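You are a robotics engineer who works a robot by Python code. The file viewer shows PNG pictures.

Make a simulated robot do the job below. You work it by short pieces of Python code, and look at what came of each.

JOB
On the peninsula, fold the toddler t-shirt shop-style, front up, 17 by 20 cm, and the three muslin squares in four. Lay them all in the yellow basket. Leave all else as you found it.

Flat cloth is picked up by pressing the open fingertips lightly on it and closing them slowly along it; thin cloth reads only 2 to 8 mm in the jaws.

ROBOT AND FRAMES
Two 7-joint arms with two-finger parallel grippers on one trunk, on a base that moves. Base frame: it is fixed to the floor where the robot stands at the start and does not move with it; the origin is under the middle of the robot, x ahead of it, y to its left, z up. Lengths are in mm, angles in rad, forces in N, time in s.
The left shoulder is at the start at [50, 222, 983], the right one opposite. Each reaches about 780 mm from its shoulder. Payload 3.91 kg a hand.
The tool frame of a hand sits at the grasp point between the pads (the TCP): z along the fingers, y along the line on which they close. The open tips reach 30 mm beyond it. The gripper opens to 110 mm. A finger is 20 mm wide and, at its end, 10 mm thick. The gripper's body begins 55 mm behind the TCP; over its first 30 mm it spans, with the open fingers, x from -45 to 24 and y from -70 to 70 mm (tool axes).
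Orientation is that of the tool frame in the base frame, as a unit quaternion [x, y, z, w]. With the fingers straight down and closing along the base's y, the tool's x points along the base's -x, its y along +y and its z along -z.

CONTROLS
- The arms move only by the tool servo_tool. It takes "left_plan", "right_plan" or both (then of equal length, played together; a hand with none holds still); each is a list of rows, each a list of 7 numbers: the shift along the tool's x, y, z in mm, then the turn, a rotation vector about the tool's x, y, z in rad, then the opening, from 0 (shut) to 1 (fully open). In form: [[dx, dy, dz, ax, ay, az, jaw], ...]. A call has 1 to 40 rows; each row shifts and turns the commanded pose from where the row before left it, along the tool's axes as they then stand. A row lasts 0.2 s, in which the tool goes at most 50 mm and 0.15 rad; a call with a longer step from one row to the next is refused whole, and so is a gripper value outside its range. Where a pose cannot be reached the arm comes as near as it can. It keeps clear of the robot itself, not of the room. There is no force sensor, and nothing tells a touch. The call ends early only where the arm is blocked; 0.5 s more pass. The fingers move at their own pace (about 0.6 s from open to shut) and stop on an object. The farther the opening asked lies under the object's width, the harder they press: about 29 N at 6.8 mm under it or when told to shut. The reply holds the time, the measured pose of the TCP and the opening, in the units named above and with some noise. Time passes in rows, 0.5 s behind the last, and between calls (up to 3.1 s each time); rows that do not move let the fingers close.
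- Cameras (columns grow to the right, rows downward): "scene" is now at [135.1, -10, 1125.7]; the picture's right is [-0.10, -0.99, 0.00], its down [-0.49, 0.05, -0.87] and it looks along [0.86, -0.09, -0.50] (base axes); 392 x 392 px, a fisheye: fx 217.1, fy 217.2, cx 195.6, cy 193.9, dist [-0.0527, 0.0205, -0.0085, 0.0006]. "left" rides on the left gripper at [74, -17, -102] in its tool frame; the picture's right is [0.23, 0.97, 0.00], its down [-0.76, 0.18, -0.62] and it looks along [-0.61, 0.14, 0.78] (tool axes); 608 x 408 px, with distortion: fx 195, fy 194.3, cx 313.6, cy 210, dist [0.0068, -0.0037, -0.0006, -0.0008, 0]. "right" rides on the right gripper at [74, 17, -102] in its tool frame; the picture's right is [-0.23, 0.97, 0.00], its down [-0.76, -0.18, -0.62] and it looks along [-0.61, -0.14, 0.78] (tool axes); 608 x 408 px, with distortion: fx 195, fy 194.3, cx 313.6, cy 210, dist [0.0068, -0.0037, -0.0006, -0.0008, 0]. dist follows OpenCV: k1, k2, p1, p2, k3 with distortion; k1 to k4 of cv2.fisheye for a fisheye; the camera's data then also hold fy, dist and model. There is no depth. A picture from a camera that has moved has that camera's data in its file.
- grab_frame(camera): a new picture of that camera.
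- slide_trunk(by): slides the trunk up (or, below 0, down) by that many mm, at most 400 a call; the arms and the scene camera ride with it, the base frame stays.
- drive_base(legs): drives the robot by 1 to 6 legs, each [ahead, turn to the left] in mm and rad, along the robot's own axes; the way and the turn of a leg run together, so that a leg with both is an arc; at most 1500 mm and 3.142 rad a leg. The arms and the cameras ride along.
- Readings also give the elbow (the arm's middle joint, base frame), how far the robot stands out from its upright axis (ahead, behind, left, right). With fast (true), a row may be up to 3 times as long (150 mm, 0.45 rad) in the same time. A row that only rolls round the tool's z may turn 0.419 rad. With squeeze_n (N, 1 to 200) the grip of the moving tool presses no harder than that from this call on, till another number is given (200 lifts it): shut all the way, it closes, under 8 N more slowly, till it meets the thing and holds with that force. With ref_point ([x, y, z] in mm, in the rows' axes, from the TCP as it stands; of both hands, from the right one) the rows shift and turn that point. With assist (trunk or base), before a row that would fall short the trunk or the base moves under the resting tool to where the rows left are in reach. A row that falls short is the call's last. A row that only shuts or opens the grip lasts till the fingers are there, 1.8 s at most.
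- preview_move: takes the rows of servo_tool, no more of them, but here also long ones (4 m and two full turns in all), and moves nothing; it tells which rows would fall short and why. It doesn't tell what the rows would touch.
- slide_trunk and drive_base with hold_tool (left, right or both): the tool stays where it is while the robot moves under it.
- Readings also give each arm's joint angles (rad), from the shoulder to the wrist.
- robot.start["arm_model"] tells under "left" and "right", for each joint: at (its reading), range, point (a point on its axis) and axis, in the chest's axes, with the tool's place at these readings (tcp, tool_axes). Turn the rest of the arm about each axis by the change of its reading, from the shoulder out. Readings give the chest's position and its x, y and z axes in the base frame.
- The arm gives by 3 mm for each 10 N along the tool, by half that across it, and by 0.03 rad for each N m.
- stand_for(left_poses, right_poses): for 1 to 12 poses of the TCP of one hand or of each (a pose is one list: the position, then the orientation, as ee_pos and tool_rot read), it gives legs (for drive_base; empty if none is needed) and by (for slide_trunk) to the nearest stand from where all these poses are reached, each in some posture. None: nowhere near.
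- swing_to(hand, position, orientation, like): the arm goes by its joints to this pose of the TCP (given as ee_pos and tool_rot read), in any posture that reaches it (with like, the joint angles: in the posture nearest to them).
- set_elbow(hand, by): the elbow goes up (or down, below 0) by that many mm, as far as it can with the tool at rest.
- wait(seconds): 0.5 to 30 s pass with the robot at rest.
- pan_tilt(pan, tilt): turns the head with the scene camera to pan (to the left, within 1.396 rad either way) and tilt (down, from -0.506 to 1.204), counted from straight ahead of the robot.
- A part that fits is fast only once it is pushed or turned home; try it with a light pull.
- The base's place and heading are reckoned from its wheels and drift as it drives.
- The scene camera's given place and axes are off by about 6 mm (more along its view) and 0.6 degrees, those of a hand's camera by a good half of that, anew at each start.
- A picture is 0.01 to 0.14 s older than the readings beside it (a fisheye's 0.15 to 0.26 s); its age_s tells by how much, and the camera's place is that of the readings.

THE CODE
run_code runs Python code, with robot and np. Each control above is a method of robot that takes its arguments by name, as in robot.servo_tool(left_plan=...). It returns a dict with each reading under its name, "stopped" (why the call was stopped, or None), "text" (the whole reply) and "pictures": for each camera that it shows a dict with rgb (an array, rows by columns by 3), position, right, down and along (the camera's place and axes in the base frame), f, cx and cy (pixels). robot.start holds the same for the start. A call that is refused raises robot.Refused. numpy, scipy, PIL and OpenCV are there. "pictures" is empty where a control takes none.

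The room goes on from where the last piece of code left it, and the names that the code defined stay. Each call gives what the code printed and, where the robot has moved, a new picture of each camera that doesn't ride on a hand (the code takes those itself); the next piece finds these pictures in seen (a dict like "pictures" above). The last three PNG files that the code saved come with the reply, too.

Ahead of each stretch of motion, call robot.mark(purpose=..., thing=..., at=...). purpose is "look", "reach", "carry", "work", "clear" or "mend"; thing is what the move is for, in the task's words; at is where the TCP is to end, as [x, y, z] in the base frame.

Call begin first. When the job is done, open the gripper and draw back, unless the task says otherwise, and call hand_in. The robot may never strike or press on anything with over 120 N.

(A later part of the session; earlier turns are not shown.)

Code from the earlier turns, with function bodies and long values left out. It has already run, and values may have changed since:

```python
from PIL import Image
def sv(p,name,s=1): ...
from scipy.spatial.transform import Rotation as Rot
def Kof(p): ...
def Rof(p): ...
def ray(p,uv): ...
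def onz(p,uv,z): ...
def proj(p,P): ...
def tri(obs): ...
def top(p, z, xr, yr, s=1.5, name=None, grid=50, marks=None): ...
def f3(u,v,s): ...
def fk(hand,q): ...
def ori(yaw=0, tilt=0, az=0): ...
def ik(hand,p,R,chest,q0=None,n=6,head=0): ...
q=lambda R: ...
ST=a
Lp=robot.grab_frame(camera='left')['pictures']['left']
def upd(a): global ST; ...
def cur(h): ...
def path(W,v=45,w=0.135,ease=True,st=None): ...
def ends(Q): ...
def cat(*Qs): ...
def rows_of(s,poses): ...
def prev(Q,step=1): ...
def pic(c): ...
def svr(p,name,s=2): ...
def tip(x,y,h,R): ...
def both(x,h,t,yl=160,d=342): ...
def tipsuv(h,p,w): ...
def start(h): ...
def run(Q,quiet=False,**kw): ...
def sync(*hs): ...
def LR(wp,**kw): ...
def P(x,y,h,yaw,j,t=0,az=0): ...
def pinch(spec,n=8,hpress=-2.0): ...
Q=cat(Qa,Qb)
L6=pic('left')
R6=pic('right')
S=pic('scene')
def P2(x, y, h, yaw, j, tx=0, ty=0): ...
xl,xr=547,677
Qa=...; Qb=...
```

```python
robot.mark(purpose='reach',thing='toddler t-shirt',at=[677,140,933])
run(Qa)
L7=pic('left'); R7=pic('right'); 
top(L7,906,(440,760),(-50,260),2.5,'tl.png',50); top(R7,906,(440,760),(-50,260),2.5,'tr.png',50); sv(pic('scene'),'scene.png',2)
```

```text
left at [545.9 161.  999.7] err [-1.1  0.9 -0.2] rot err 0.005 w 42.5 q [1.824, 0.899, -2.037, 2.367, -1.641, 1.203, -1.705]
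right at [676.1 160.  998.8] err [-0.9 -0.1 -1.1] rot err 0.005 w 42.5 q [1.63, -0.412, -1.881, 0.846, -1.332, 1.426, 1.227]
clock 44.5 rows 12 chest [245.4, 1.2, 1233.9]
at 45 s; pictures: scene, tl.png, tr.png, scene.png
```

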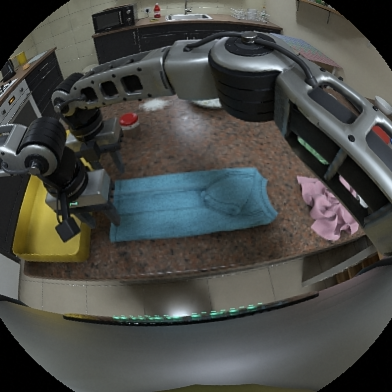

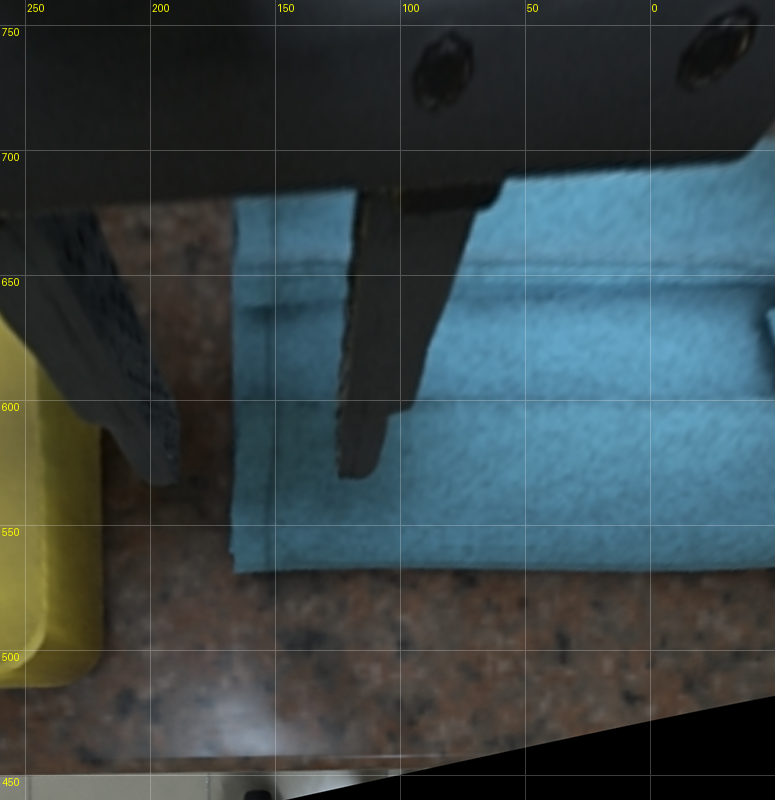

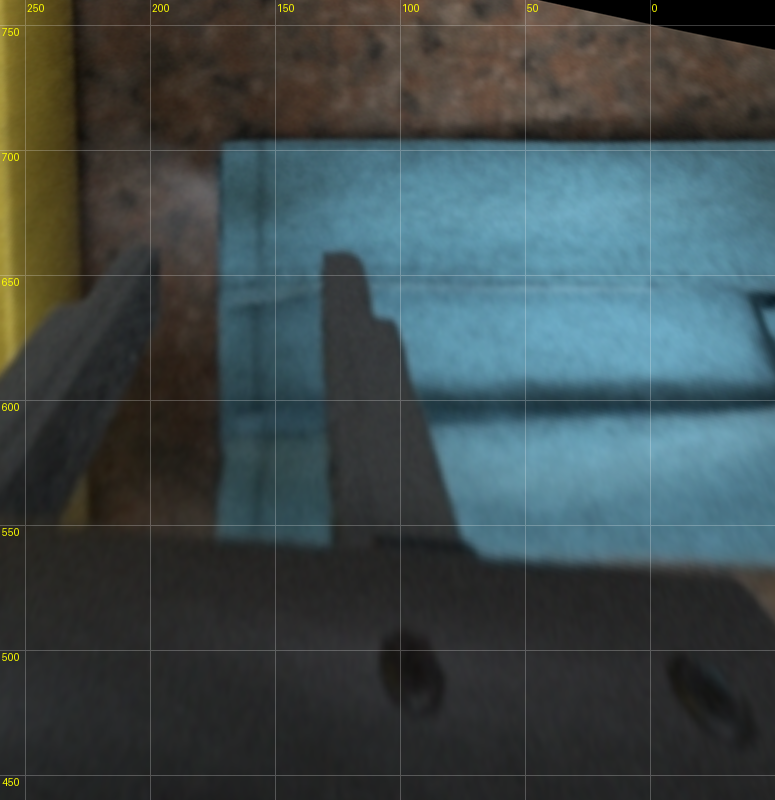

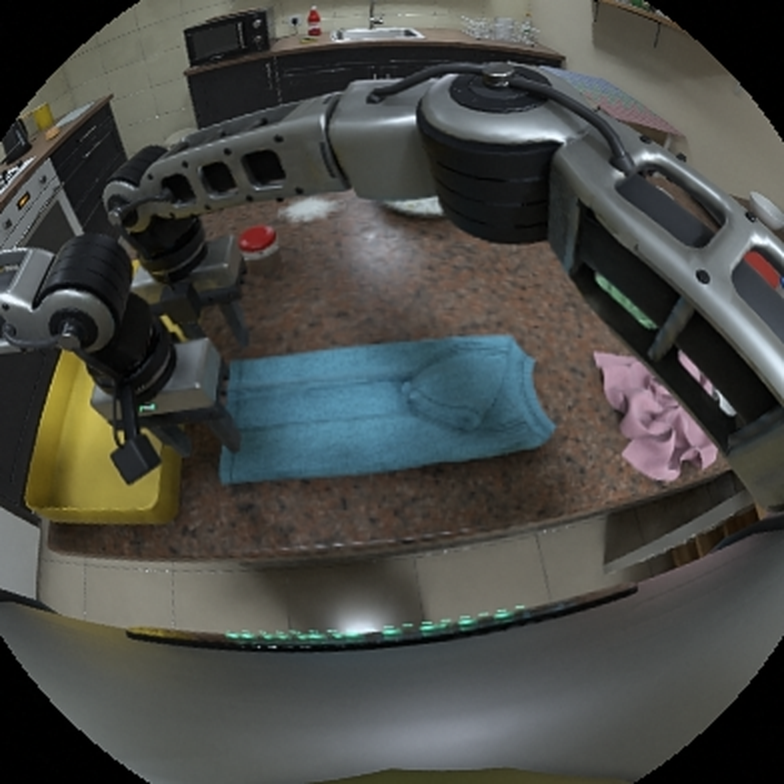

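```python
xl,xr=550,676
Qa=path({'left':[P2(xl,157,16,0,.38,0,-4),P2(xl,157,-1.5,0,.38,0,-4)],'right':[P2(xr,158,16,-180,.38,0,-4),P2(xr,158,-1.5,-180,.38,0,-4)]},v=[35,8])
Qb=pinch({'left':(xl,157,xl,138,P2(0,0,0,0,0,0,-4)[1],.38),'right':(xr,158,xr,139,P2(0,0,0,-180,0,0,-4)[1],.38)},hpress=-1.5)
Q=cat(Qa,Qb); prev(Q); run(Q)
sv(pic('left'),'left.png',2); sv(pic('right'),'right.png',2)
```

```text
preview 14 rows, step 1 : every row is in reach
left at [549.7 140.1 932.6] err [-0.3  0.   4.1] rot err 0.008 w 6.7 q [1.635, 0.766, -2.098, 2.258, -1.852, 1.1, -1.609]
right at [674.1 142.4 932.9] err [-1.9  1.3  4.4] rot err 0.009 w 5.5 q [1.302, -0.323, -1.602, 0.897, -1.836, 1.517, 1.239]
clock 47.5 rows 14 chest [244.4, 1.0, 1233.6]
at 48 s; pictures: scene, left.png, right.png
```

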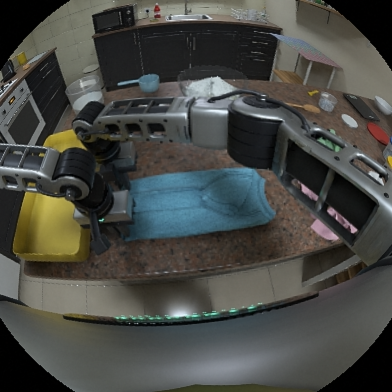

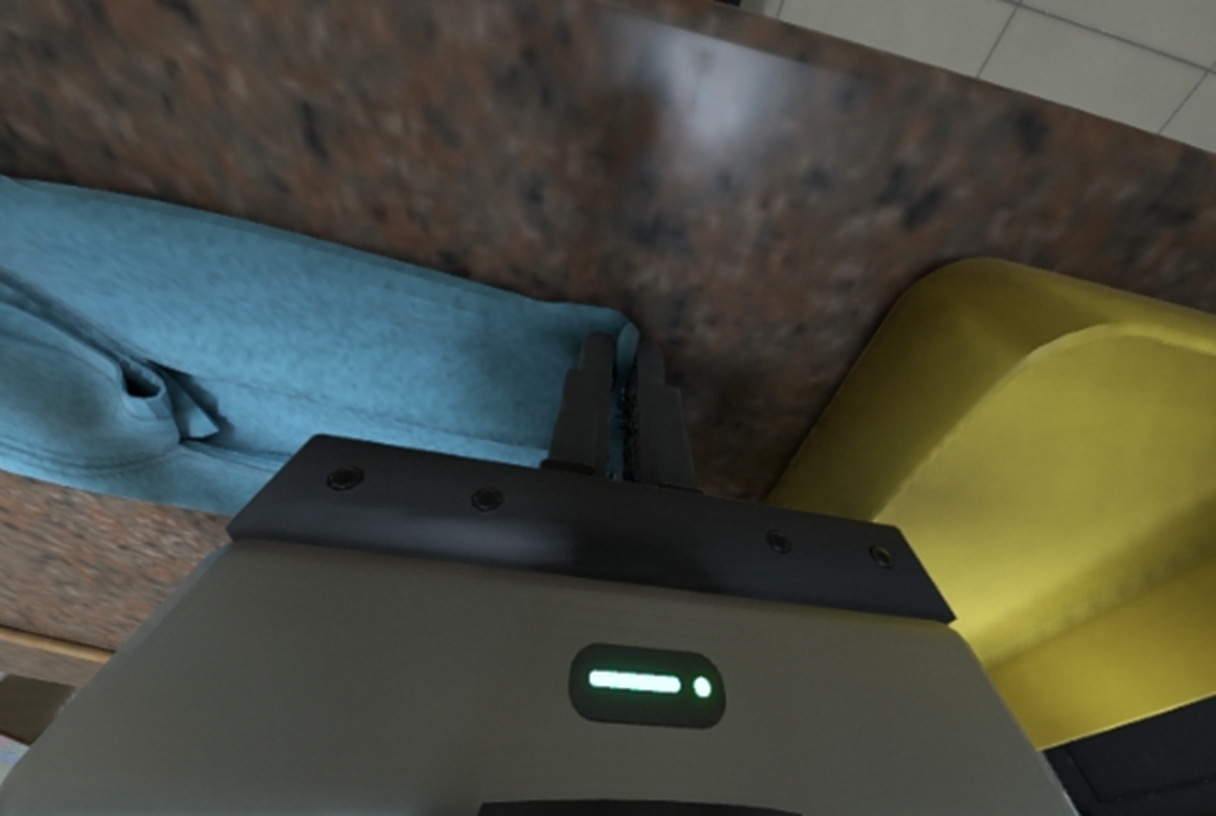

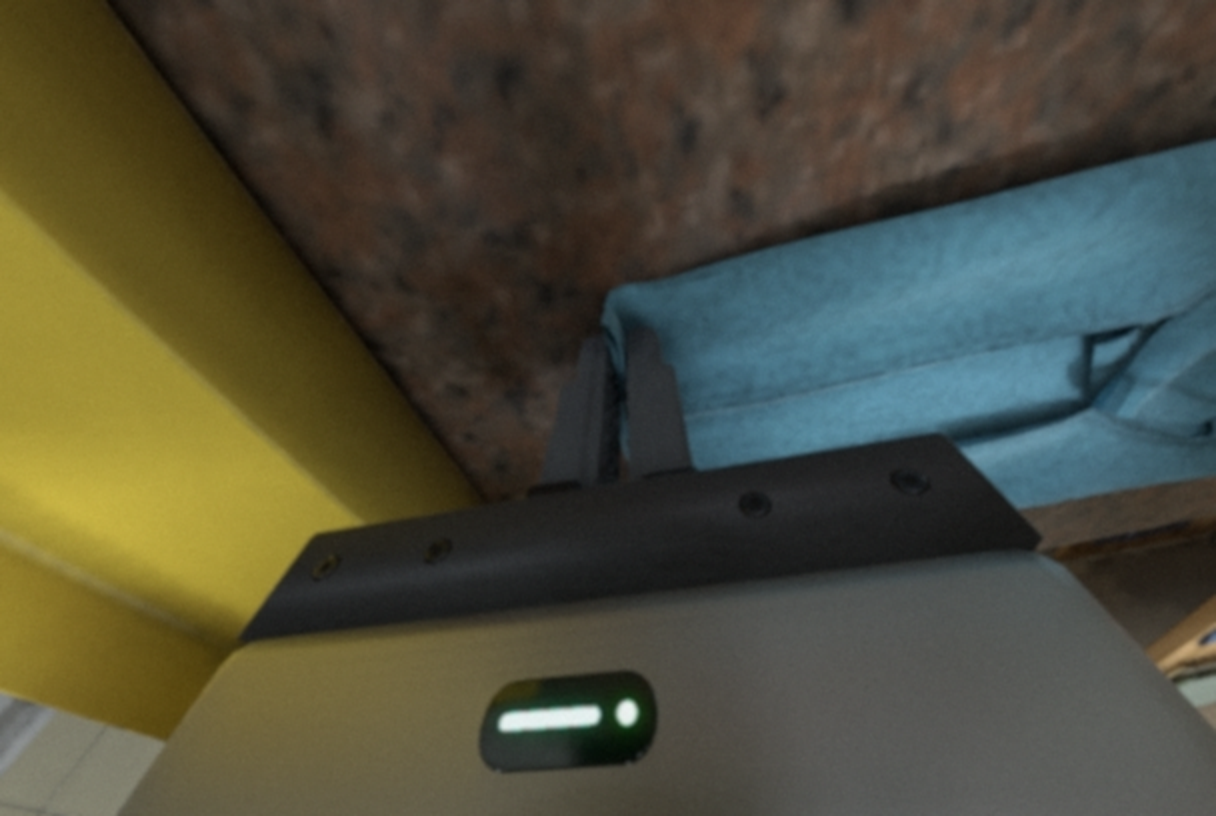

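```python
robot.mark(purpose='work',thing='toddler t-shirt',at=[682,-170,960])
wp=[(120,50,3,0),(45,105,10,2),(-55,105,18,4),(-128,66,24,6),(-156,34,25,6)]
Q=path({'left':[P2(xl+dx,y,h,0,0,0,min(t,10)) for y,h,t,dx in wp],'right':[P2(xr+dx,y,h,-180,0,0,t) for y,h,t,dx in wp]},v=[24,32,32,28,18])
prev(Q); run(Q)
L8=pic('left'); R8=pic('right'); sv(L8,'left.png',2); sv(R8,'right.png',2)
S=pic('scene'); top(S,912,(430,800),(-350,300),2,'top.png',50)
```

```text
preview 16 rows, step 1 : every row is in reach
left at [ 554.4 -161.3  963.8] err [-1.6 -0.1  0.3] rot err 0.005 w 5.5 q [1.552, -0.408, -1.829, 1.26, -1.492, 1.497, -1.482]
right at [ 681.8 -169.8  961.2] err [-0.2 -1.1  0. ] rot err 0.005 w 4.1 q [1.086, 0.92, -1.253, 1.784, -1.56, 1.243, 0.763]
clock 51.3 rows 16 chest [245.7, 1.1, 1229.3]
at 51 s; pictures: scene, left.png, right.png, top.png
```

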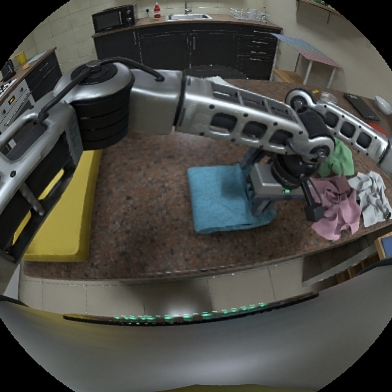

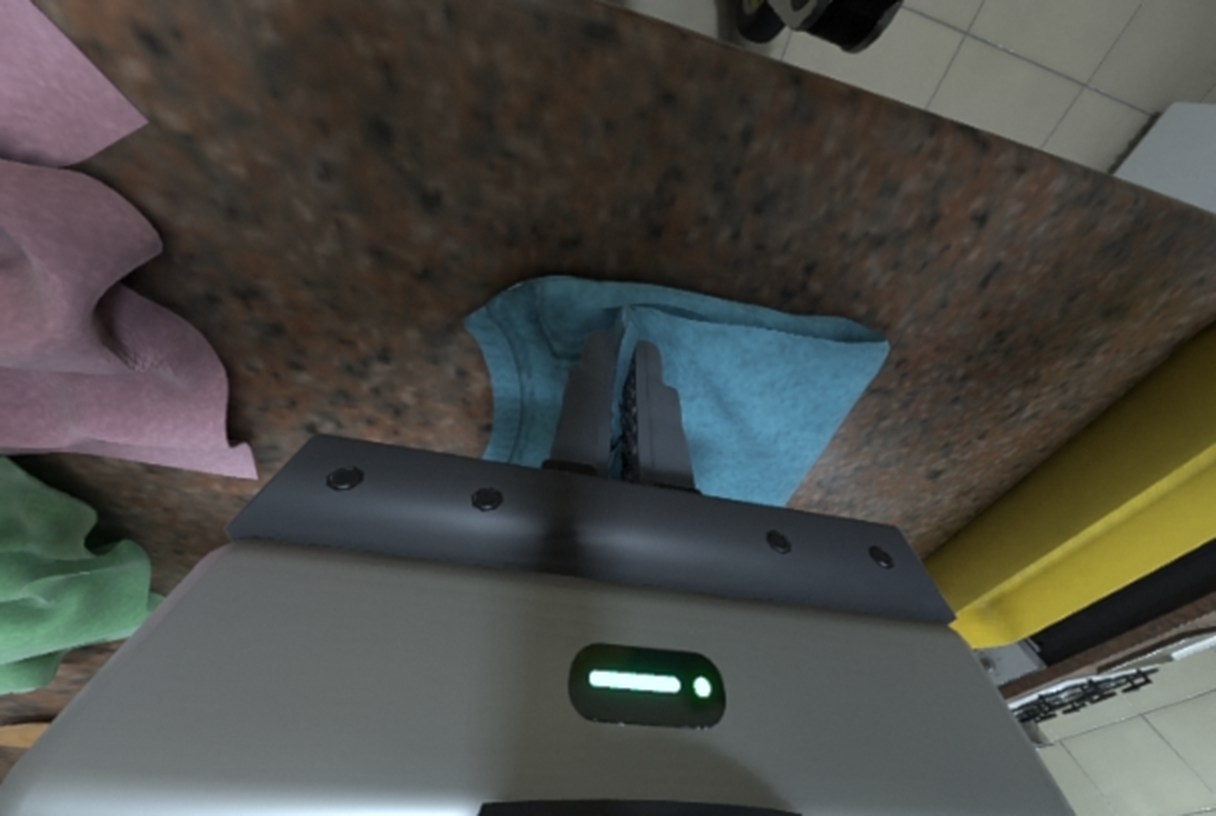

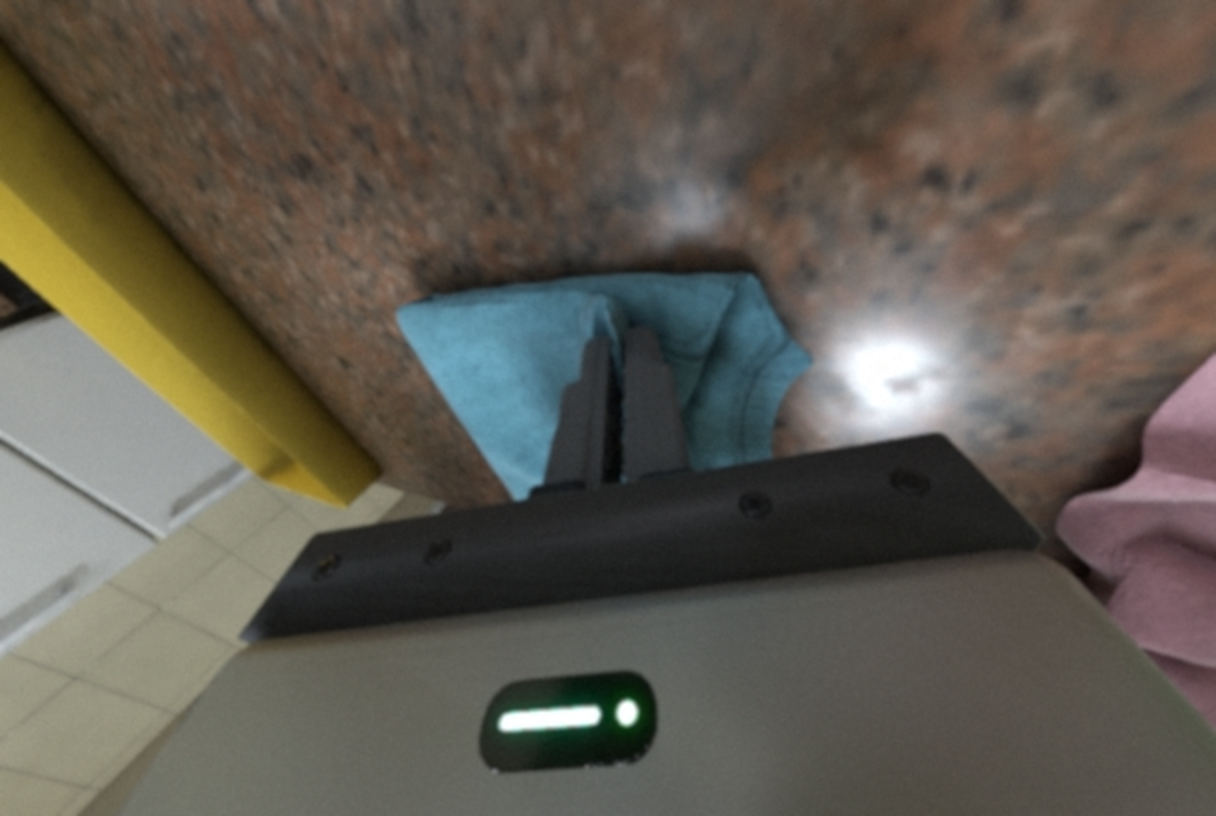

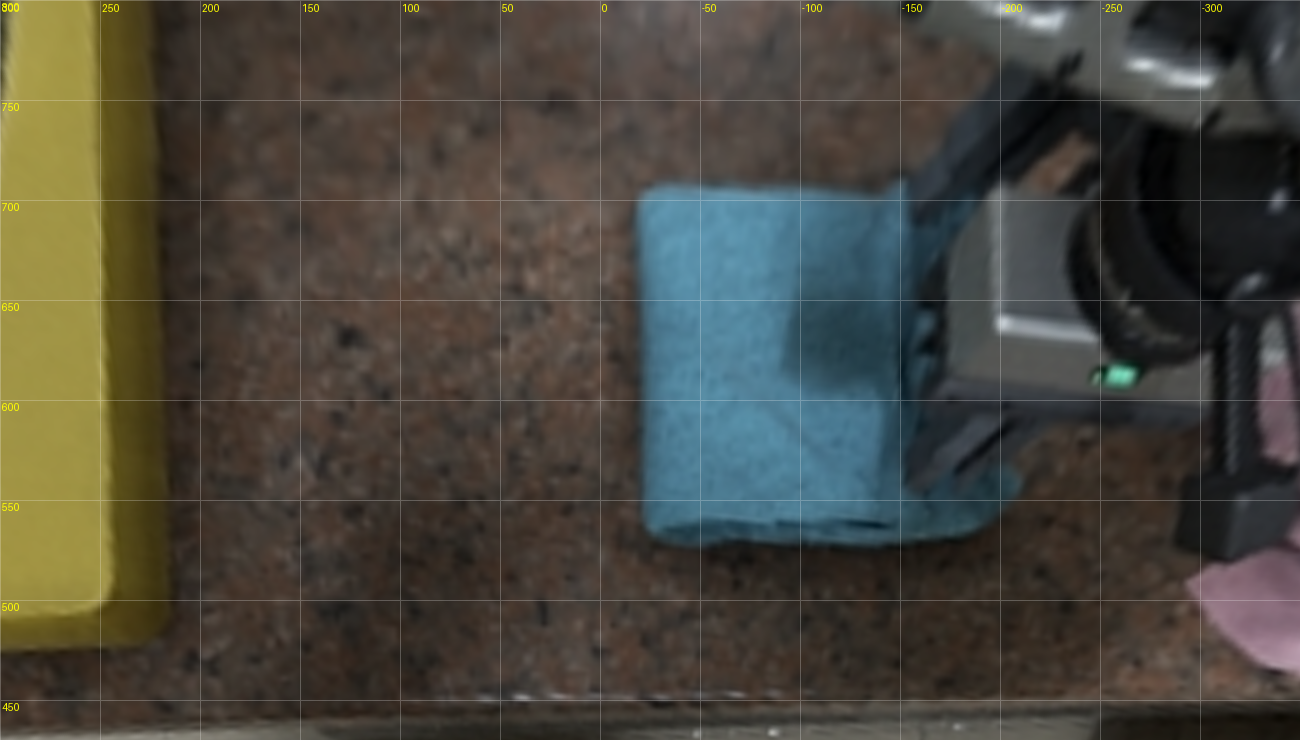

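```python
robot.mark(purpose='clear',thing='toddler t-shirt',at=[560,-180,1010])
xl,xr=555,682
Qa=path({'left':[P2(xl,-151,28,0,0,0,10),P2(xl,-156,32,0,.32,0,7)],'right':[P2(xr,-151,28,-180,0,0,22),P2(xr,-156,35,-180,.32,0,16)]},v=[8,3],ease=False)
Qb=path({'left':[P2(xl,-182,42,0,.36,0,0),P2(xl+5,-175,90,0,.45,0,-4),P2(612,-40,110,0,.6,0,-5)],
         'right':[P2(xr,-184,44,-180,.36,0,8),P2(xr+5,-215,95,-178,.4,0,2),P2(690,-400,200,-140,.45,0,0)]},v=[16,28,45],st=ends(Qa))
Q=cat(Qa,Qb); prev(Q); run(Q)
L9=pic('left'); R9=pic('right'); sv(L9,'left.png',2); sv(R9,'right.png',2)
S=pic('scene'); top(S,912,(430,800),(-350,300),2,'top.png',50)
```

```text
preview 15 rows, step 1 : every row is in reach
left at [ 610.6  -37.3 1040.2] err [-1.4  0.1  0.3] rot err 0.007 w 65.9 q [1.66, 0.216, -1.663, 1.789, -1.501, 1.391, -1.578]
right at [ 690.1 -400.8 1130.2] err [ 0.1 -0.8  0.2] rot err 0.003 w 48.5 q [1.508, 1.162, -1.189, 1.566, -1.597, 1.895, -0.304]
clock 55.0 rows 15 chest [245.6, 1.1, 1229.6]
at 55 s; pictures: scene, left.png, right.png, top.png
```

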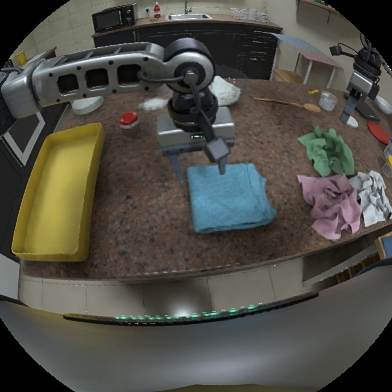

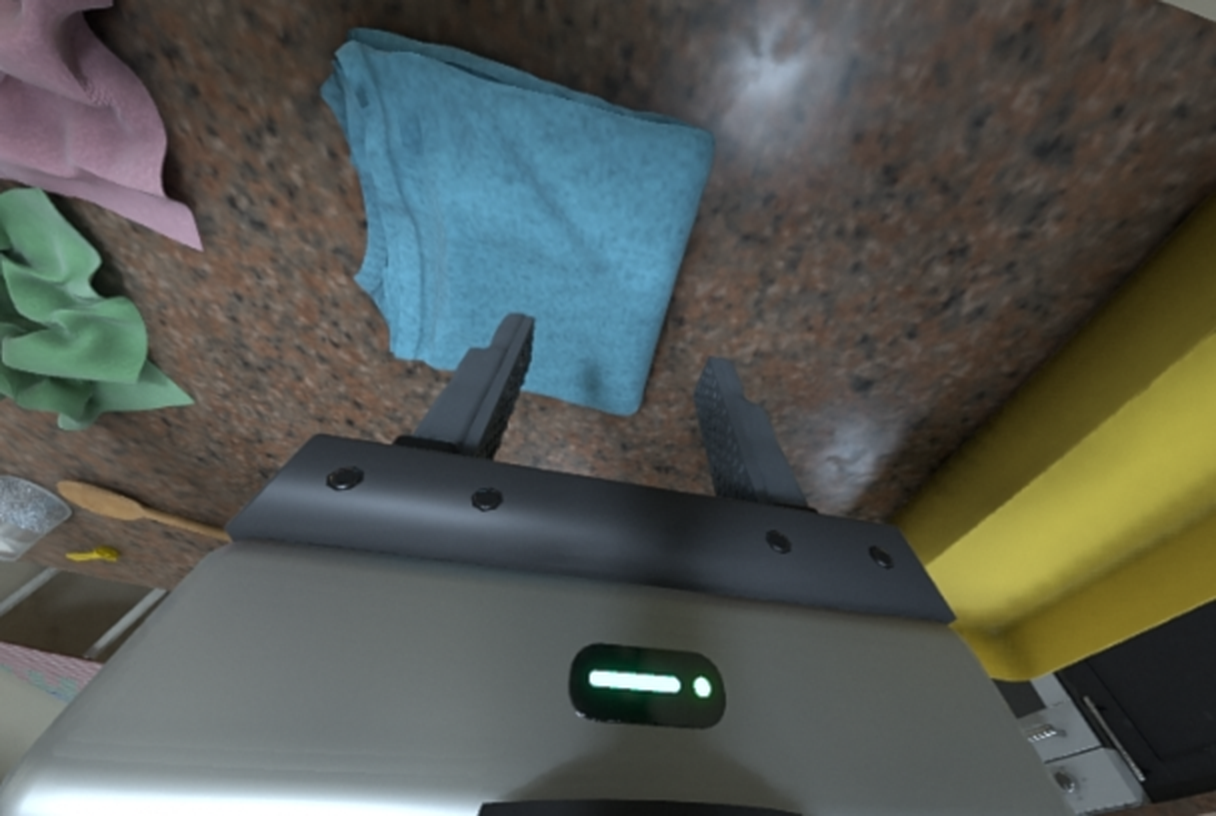

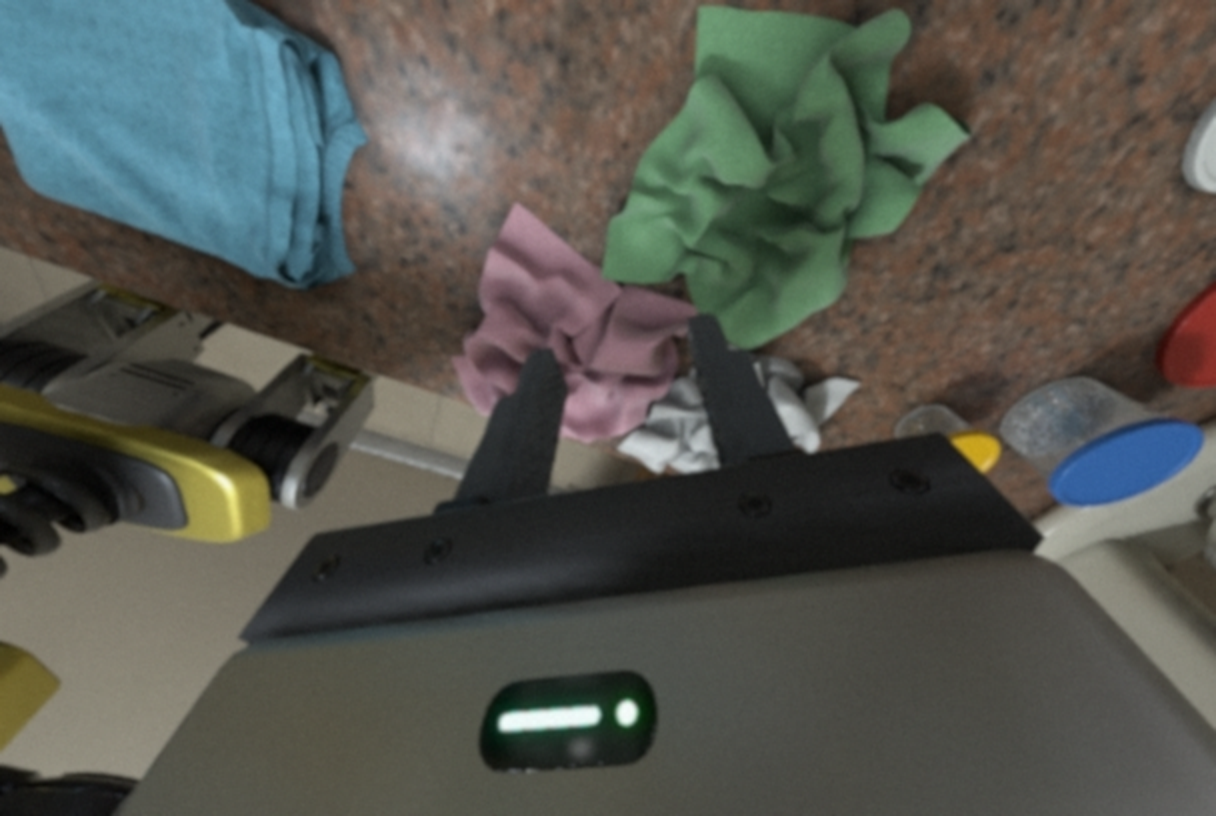

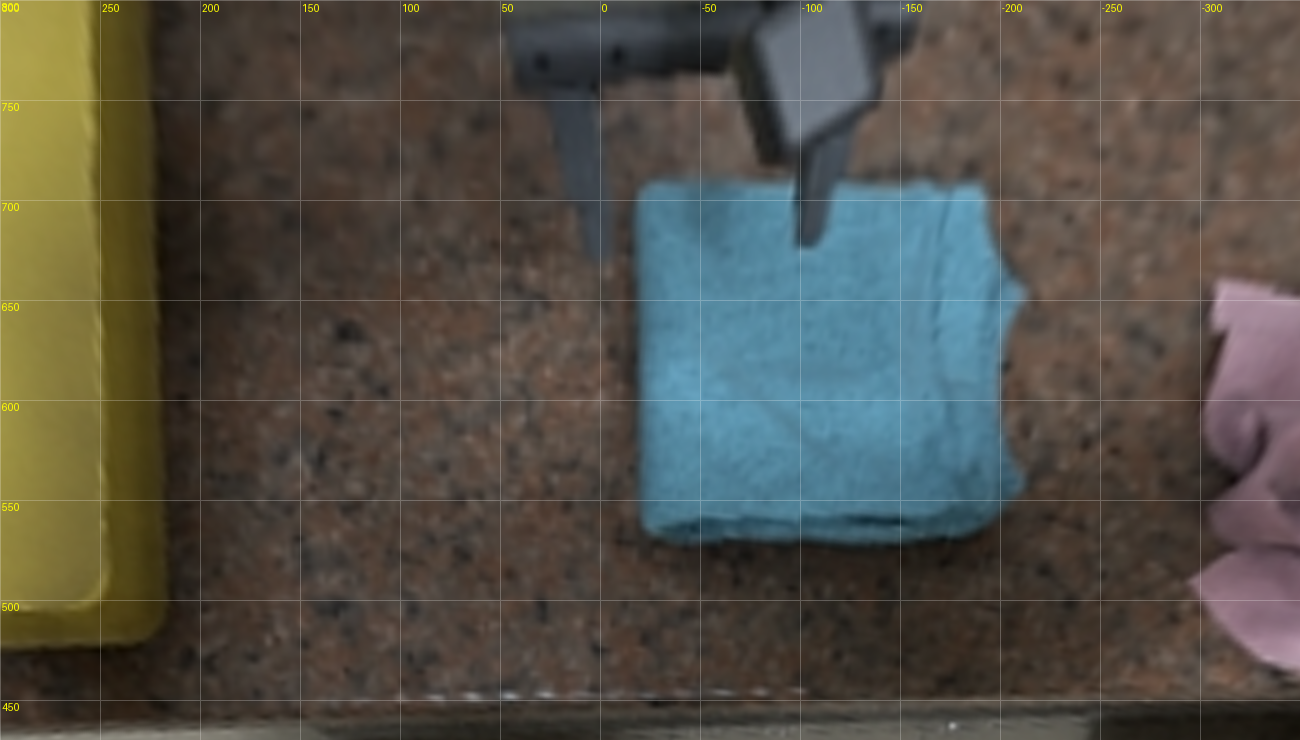

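```python
print(ST['clock'], cur('left')[0], cur('right')[0])
a=top(Lp,952,(440,940),(180,500),1.8,'b1.png',50); b=top(S,952,(440,940),(180,500),1.8,'b2.png',50); c=top(Lp,903,(440,940),(180,500),1.8,'b3.png',50)
I=Image.new('RGB',(576*3,900))
for i,n in enumerate(['b1.png','b2.png','b3.png']): I.paste(Image.open(n),(576*i,0))
I.save('basket.png')
import os
for n in ['b1.png','b2.png','b3.png']: os.remove(n)
top(L9,915,(480,760),(-260,60),3,'tl.png',50)
print(tri([(L9,f3(712,133,2)),(S,proj(S,[537,-23,912])[0])]),tri([(L9,f3(637,412,2)),(S,proj(S,[706,-20,912])[0])]))
print(onz(L9,[f3(320,92,2),f3(355,279,2)],903))
```

```text
55.0 [ 610.6  -37.3 1040.2] [ 690.1 -400.8 1130.2]
(array([537.0085104 , -24.15016742, 911.12137309]), [1.1693432620515776, 1.1693432620515967]) (array([705.88421441, -20.26409035, 911.45462196]), [0.5065271720615689, 0.5065271720616303])
[[ 564.77383231 -218.32358164  903.        ]
 [ 660.31430415 -220.15737692  903.        ]]
at 55 s; pictures: basket.png, tl.png
```

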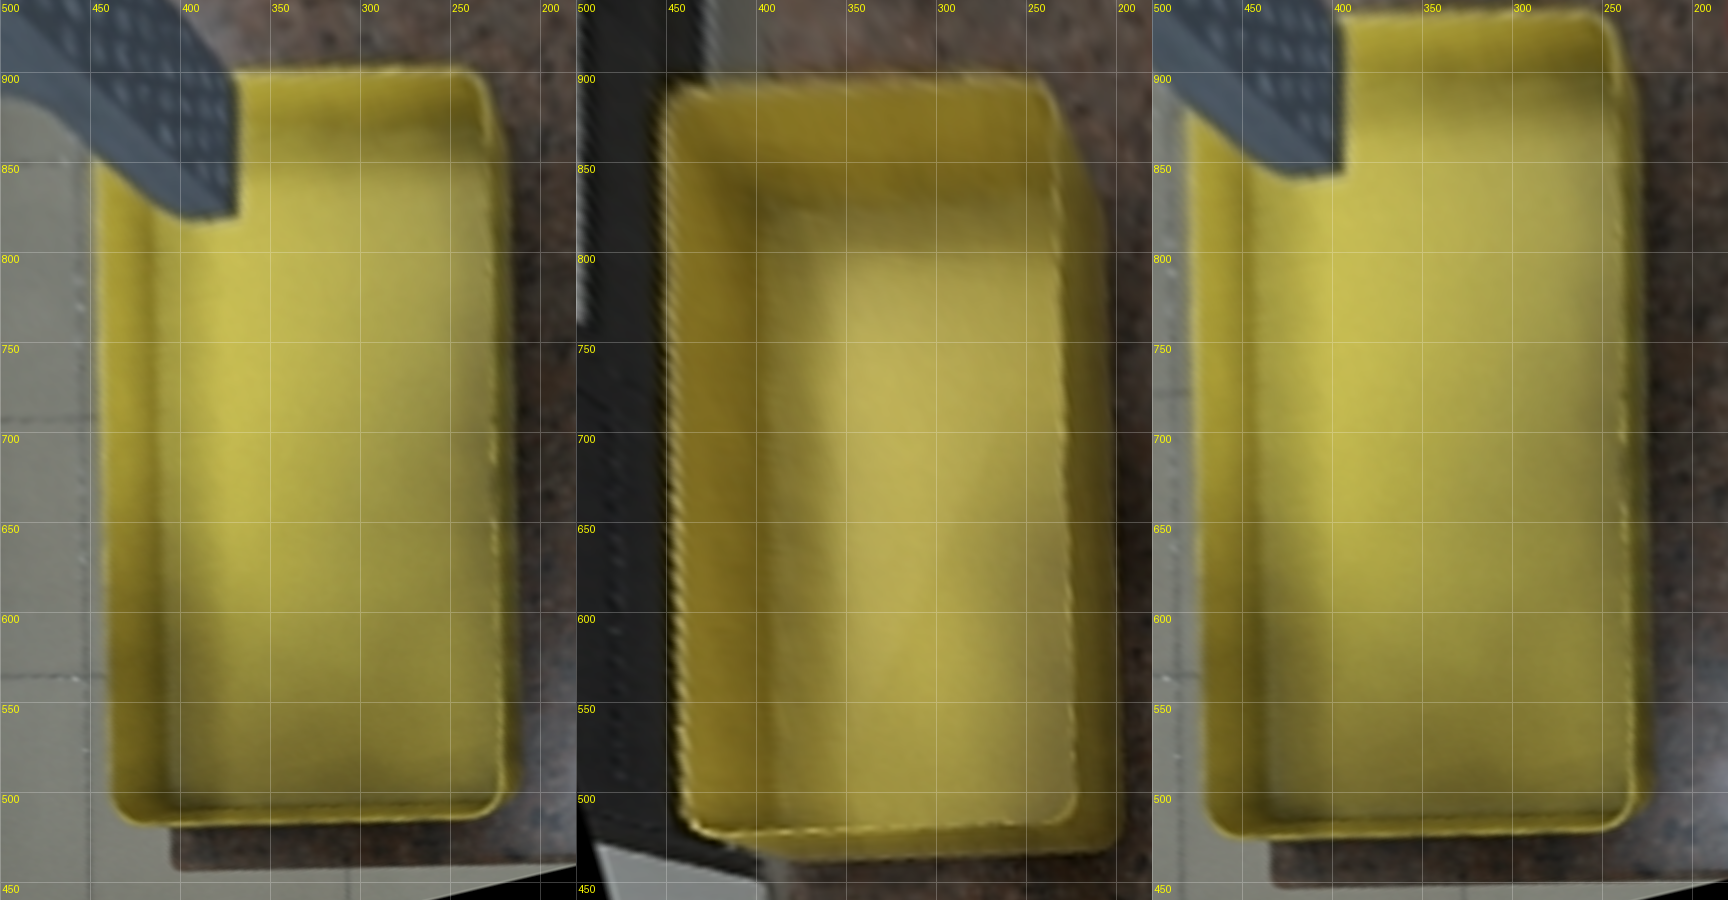

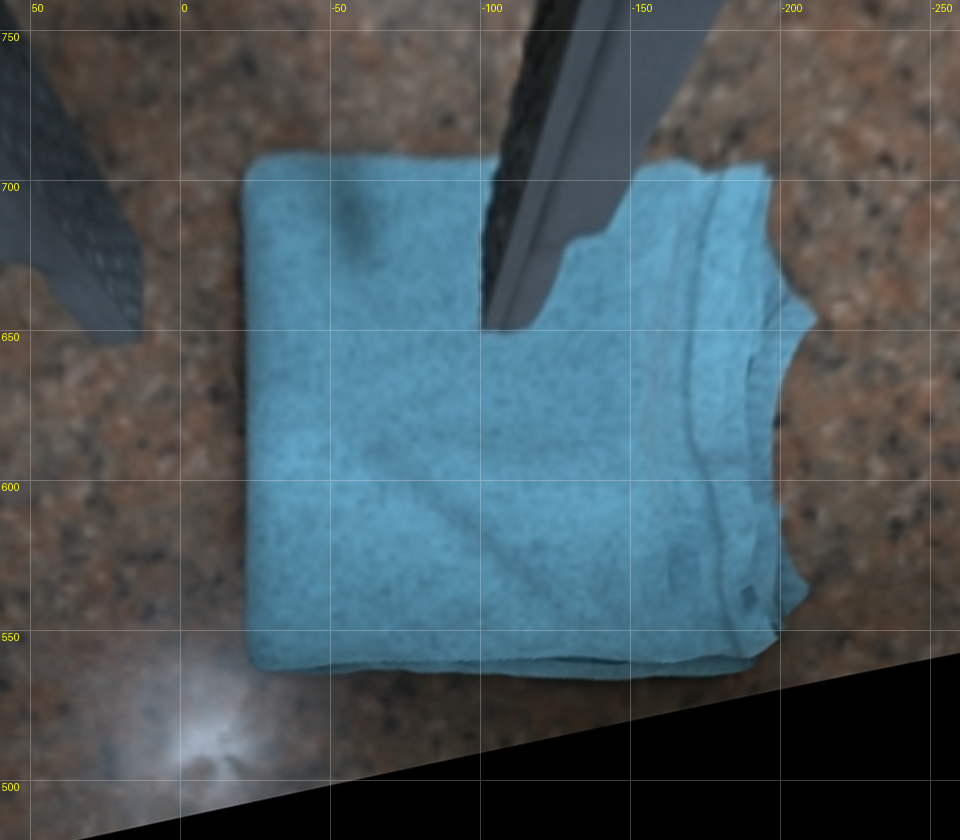

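```python
robot.mark(purpose='reach',thing='toddler t-shirt',at=[617,-62,933])
Qa=path({'left':[P2(617,-38,35,0,.56,0,-4),P2(617,-38,-1,0,.56,0,-4)]},v=[35,12])
Qb=pinch({'left':(617,-38,617,-64,P2(0,0,0,0,0,0,-4)[1],.56)},n=10,hpress=-1)
Q=cat(Qa,Qb); prev(Q); run(Q)
sv(pic('left'),'left.png',2); sv(pic('right'),'right.png',2)
```

```text
preview 18 rows, step 1 : every row is in reach
left at [616.6 -61.2 935.9] err [-0.4  0.7  6.9] rot err 0.007 w 8.5 q [1.468, 0.096, -1.803, 1.618, -1.684, 1.258, -1.592]
clock 58.8 rows 18 chest [244.7, 1.7, 1229.6]
at 59 s; pictures: scene, left.png, right.png
```

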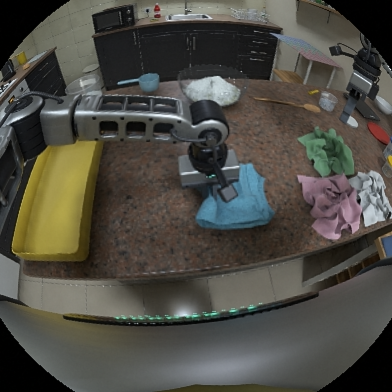

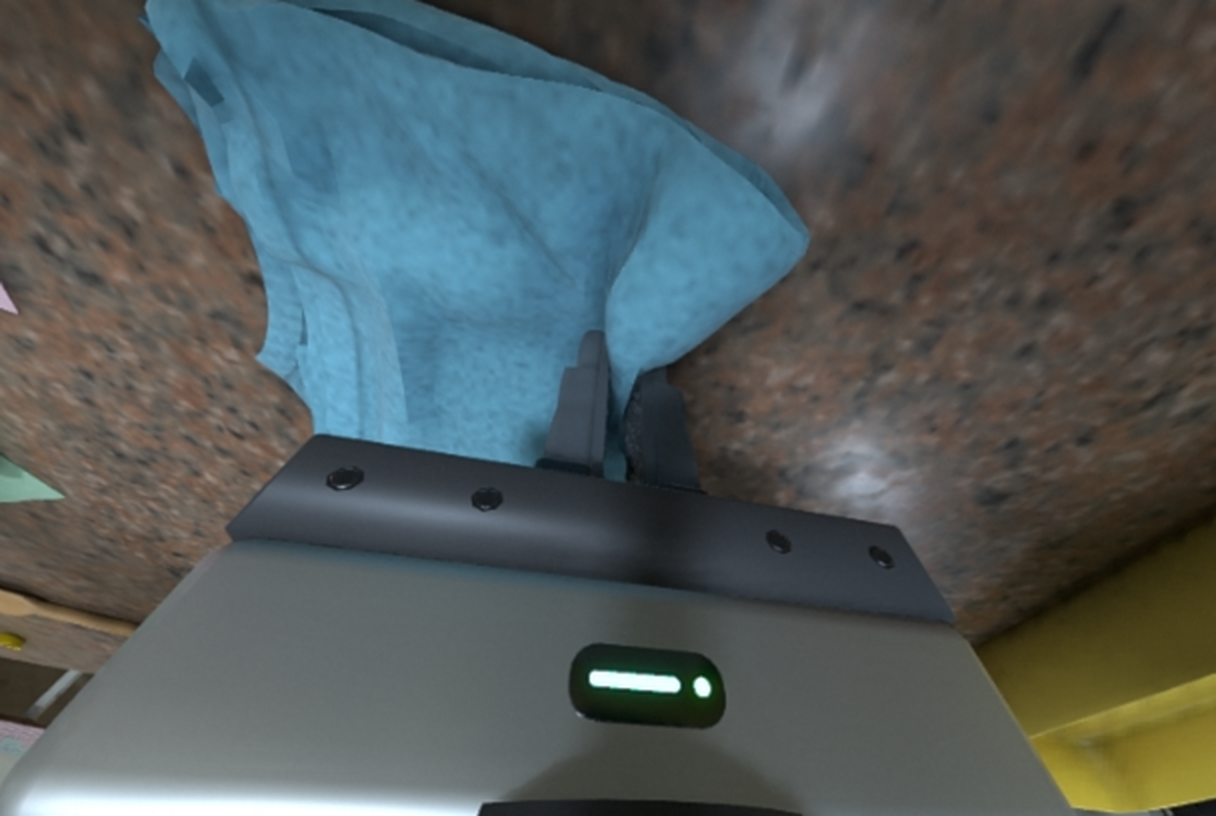

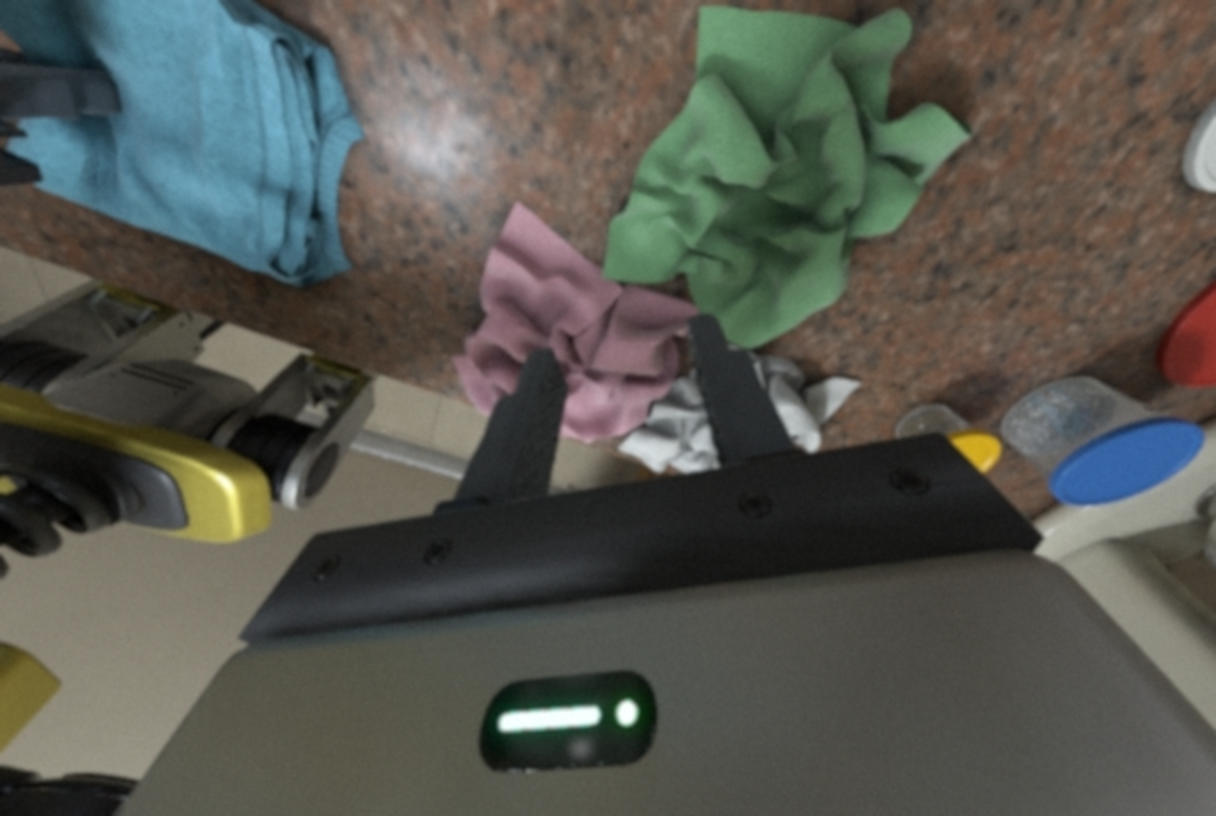

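```python
robot.mark(purpose='carry',thing='toddler t-shirt',at=[680,333,950])
Q=path({'left':[P2(617,-72,110,0,0,0,-2),P2(610,-30,215,15,0),P2(585,90,250,45,0)]},v=[24,28,30])
prev(Q); run(Q)
S=pic('scene'); sv(S,'scene.png',3); sv(pic('left'),'left.png',2); sv(pic('right'),'right.png',2)
```

```text
preview 14 rows, step 1 : every row is in reach
left at [ 584.5   91.2 1180.3] err [-0.5  1.2  0.3] rot err 0.007 w 7.0 q [1.957, 0.595, -1.494, 2.012, -1.154, 1.688, -0.902]
clock 62.1 rows 14 chest [245.6, 1.0, 1229.0]
at 63 s; pictures: scene, scene.png, left.png, right.png
```

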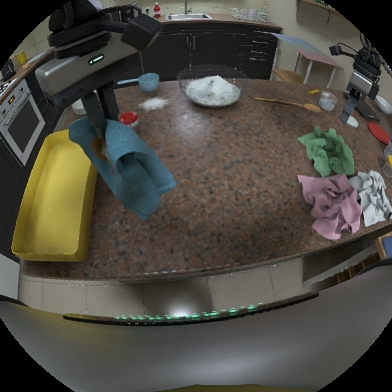

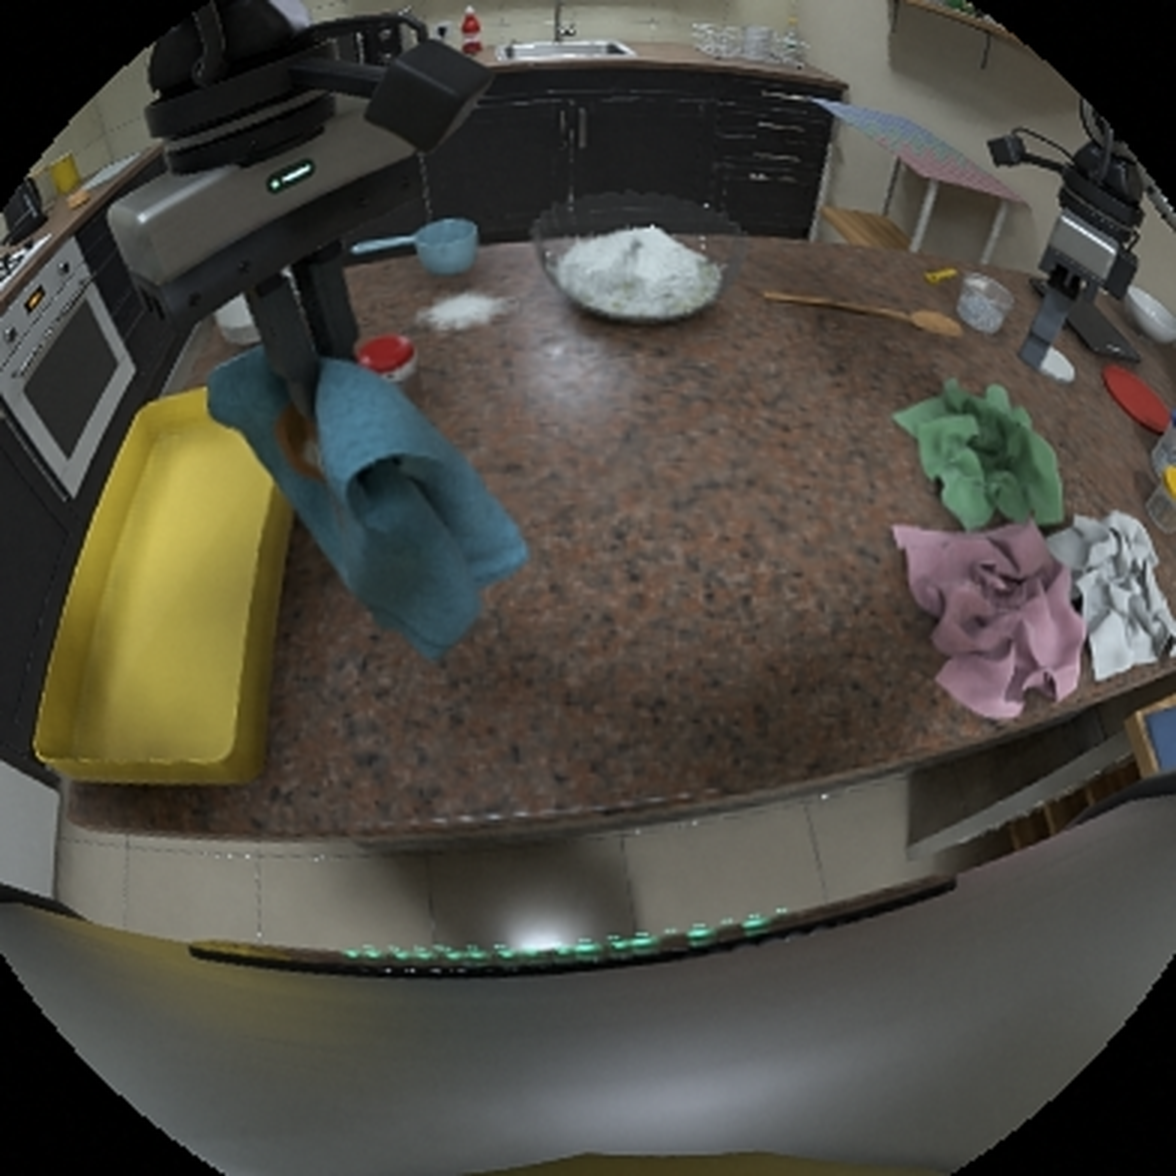

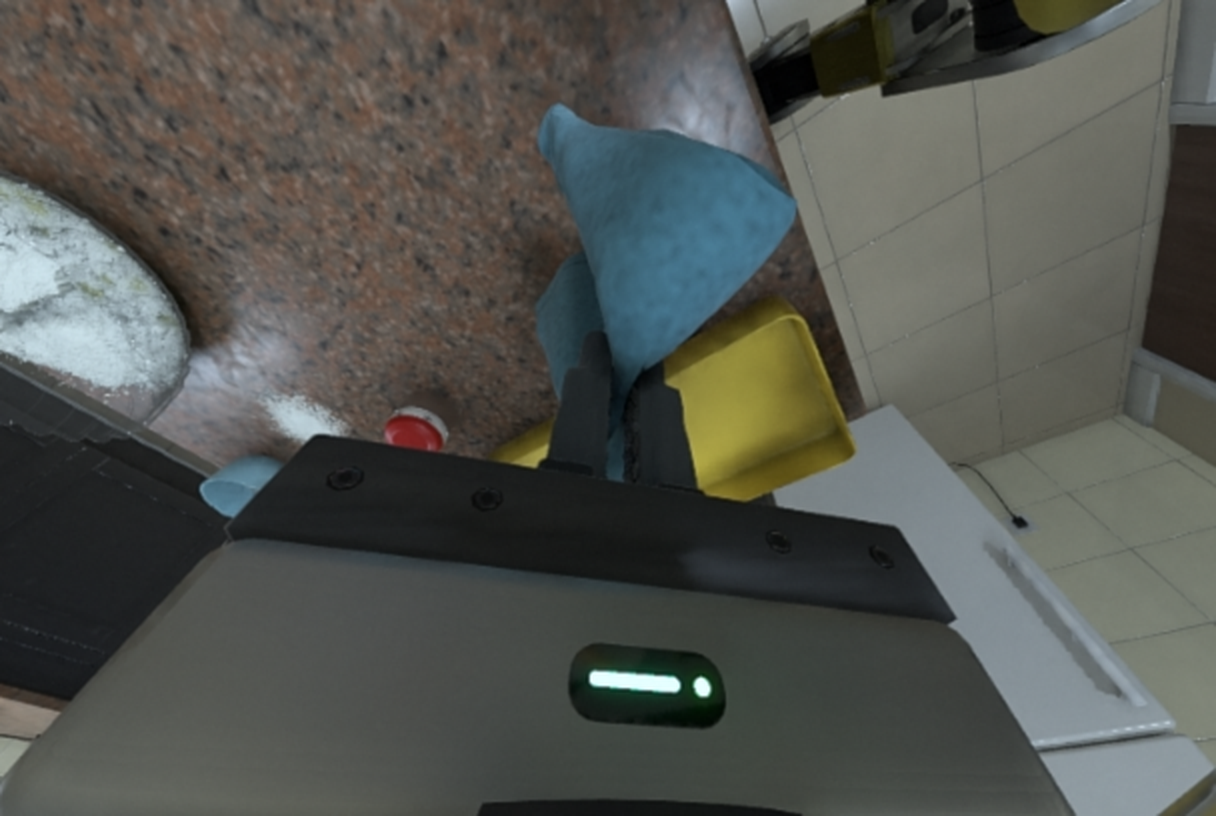

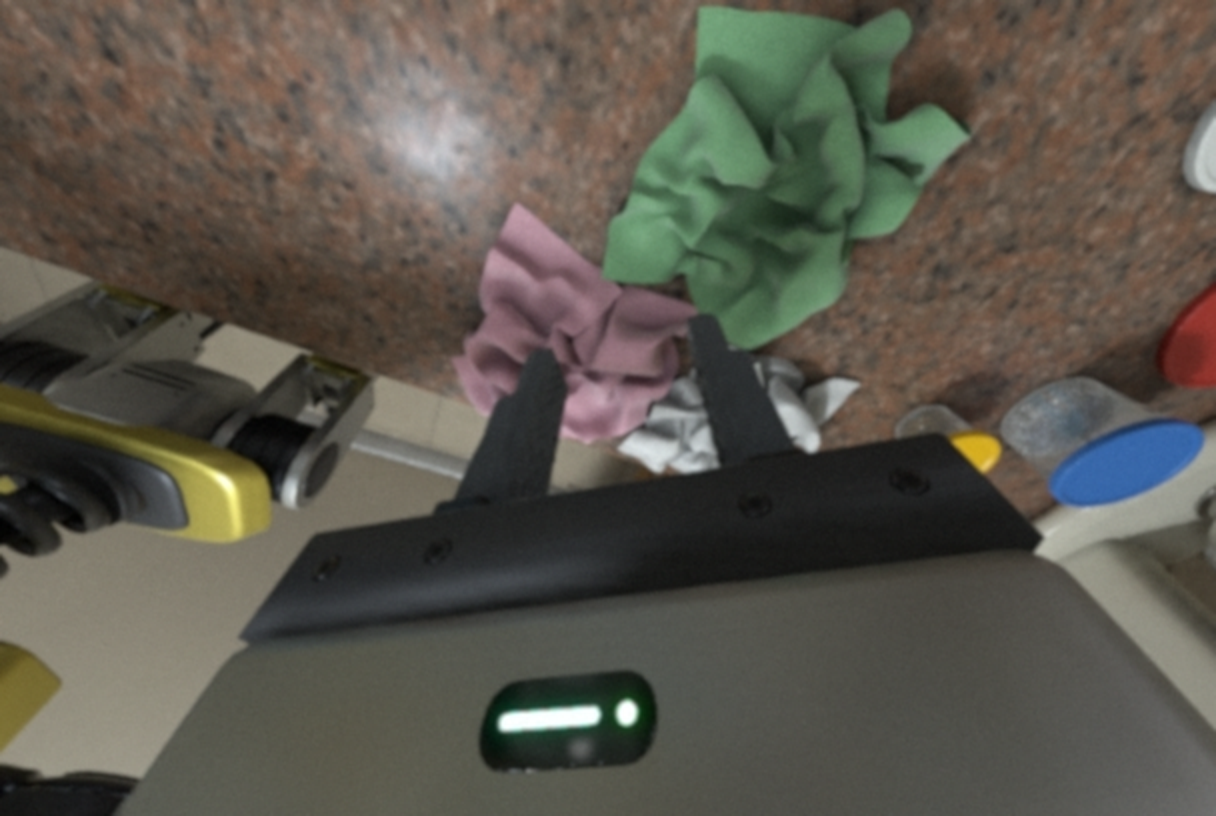

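```python
Q=path({'left':[P2(530,240,255,72,0,-16),P2(490,332,250,91,0,-32)]},v=30,w=.11)
prev(Q); run(Q)
S=pic('scene'); sv(S,'scene.png',3); Lh=pic('left'); sv(Lh,'left.png',2)
```

```text
preview 11 rows, step 1 : every row is in reach
left at [ 505.5  333.4 1175.5] err [-0.4  1.4  0.1] rot err 0.007 w 7.0 q [2.635, 1.203, -2.435, 2.014, -0.836, 2.011, -0.806]
clock 67.0 rows 11 chest [245.6, 1.2, 1229.5]
at 68 s; pictures: scene, scene.png, left.png
```

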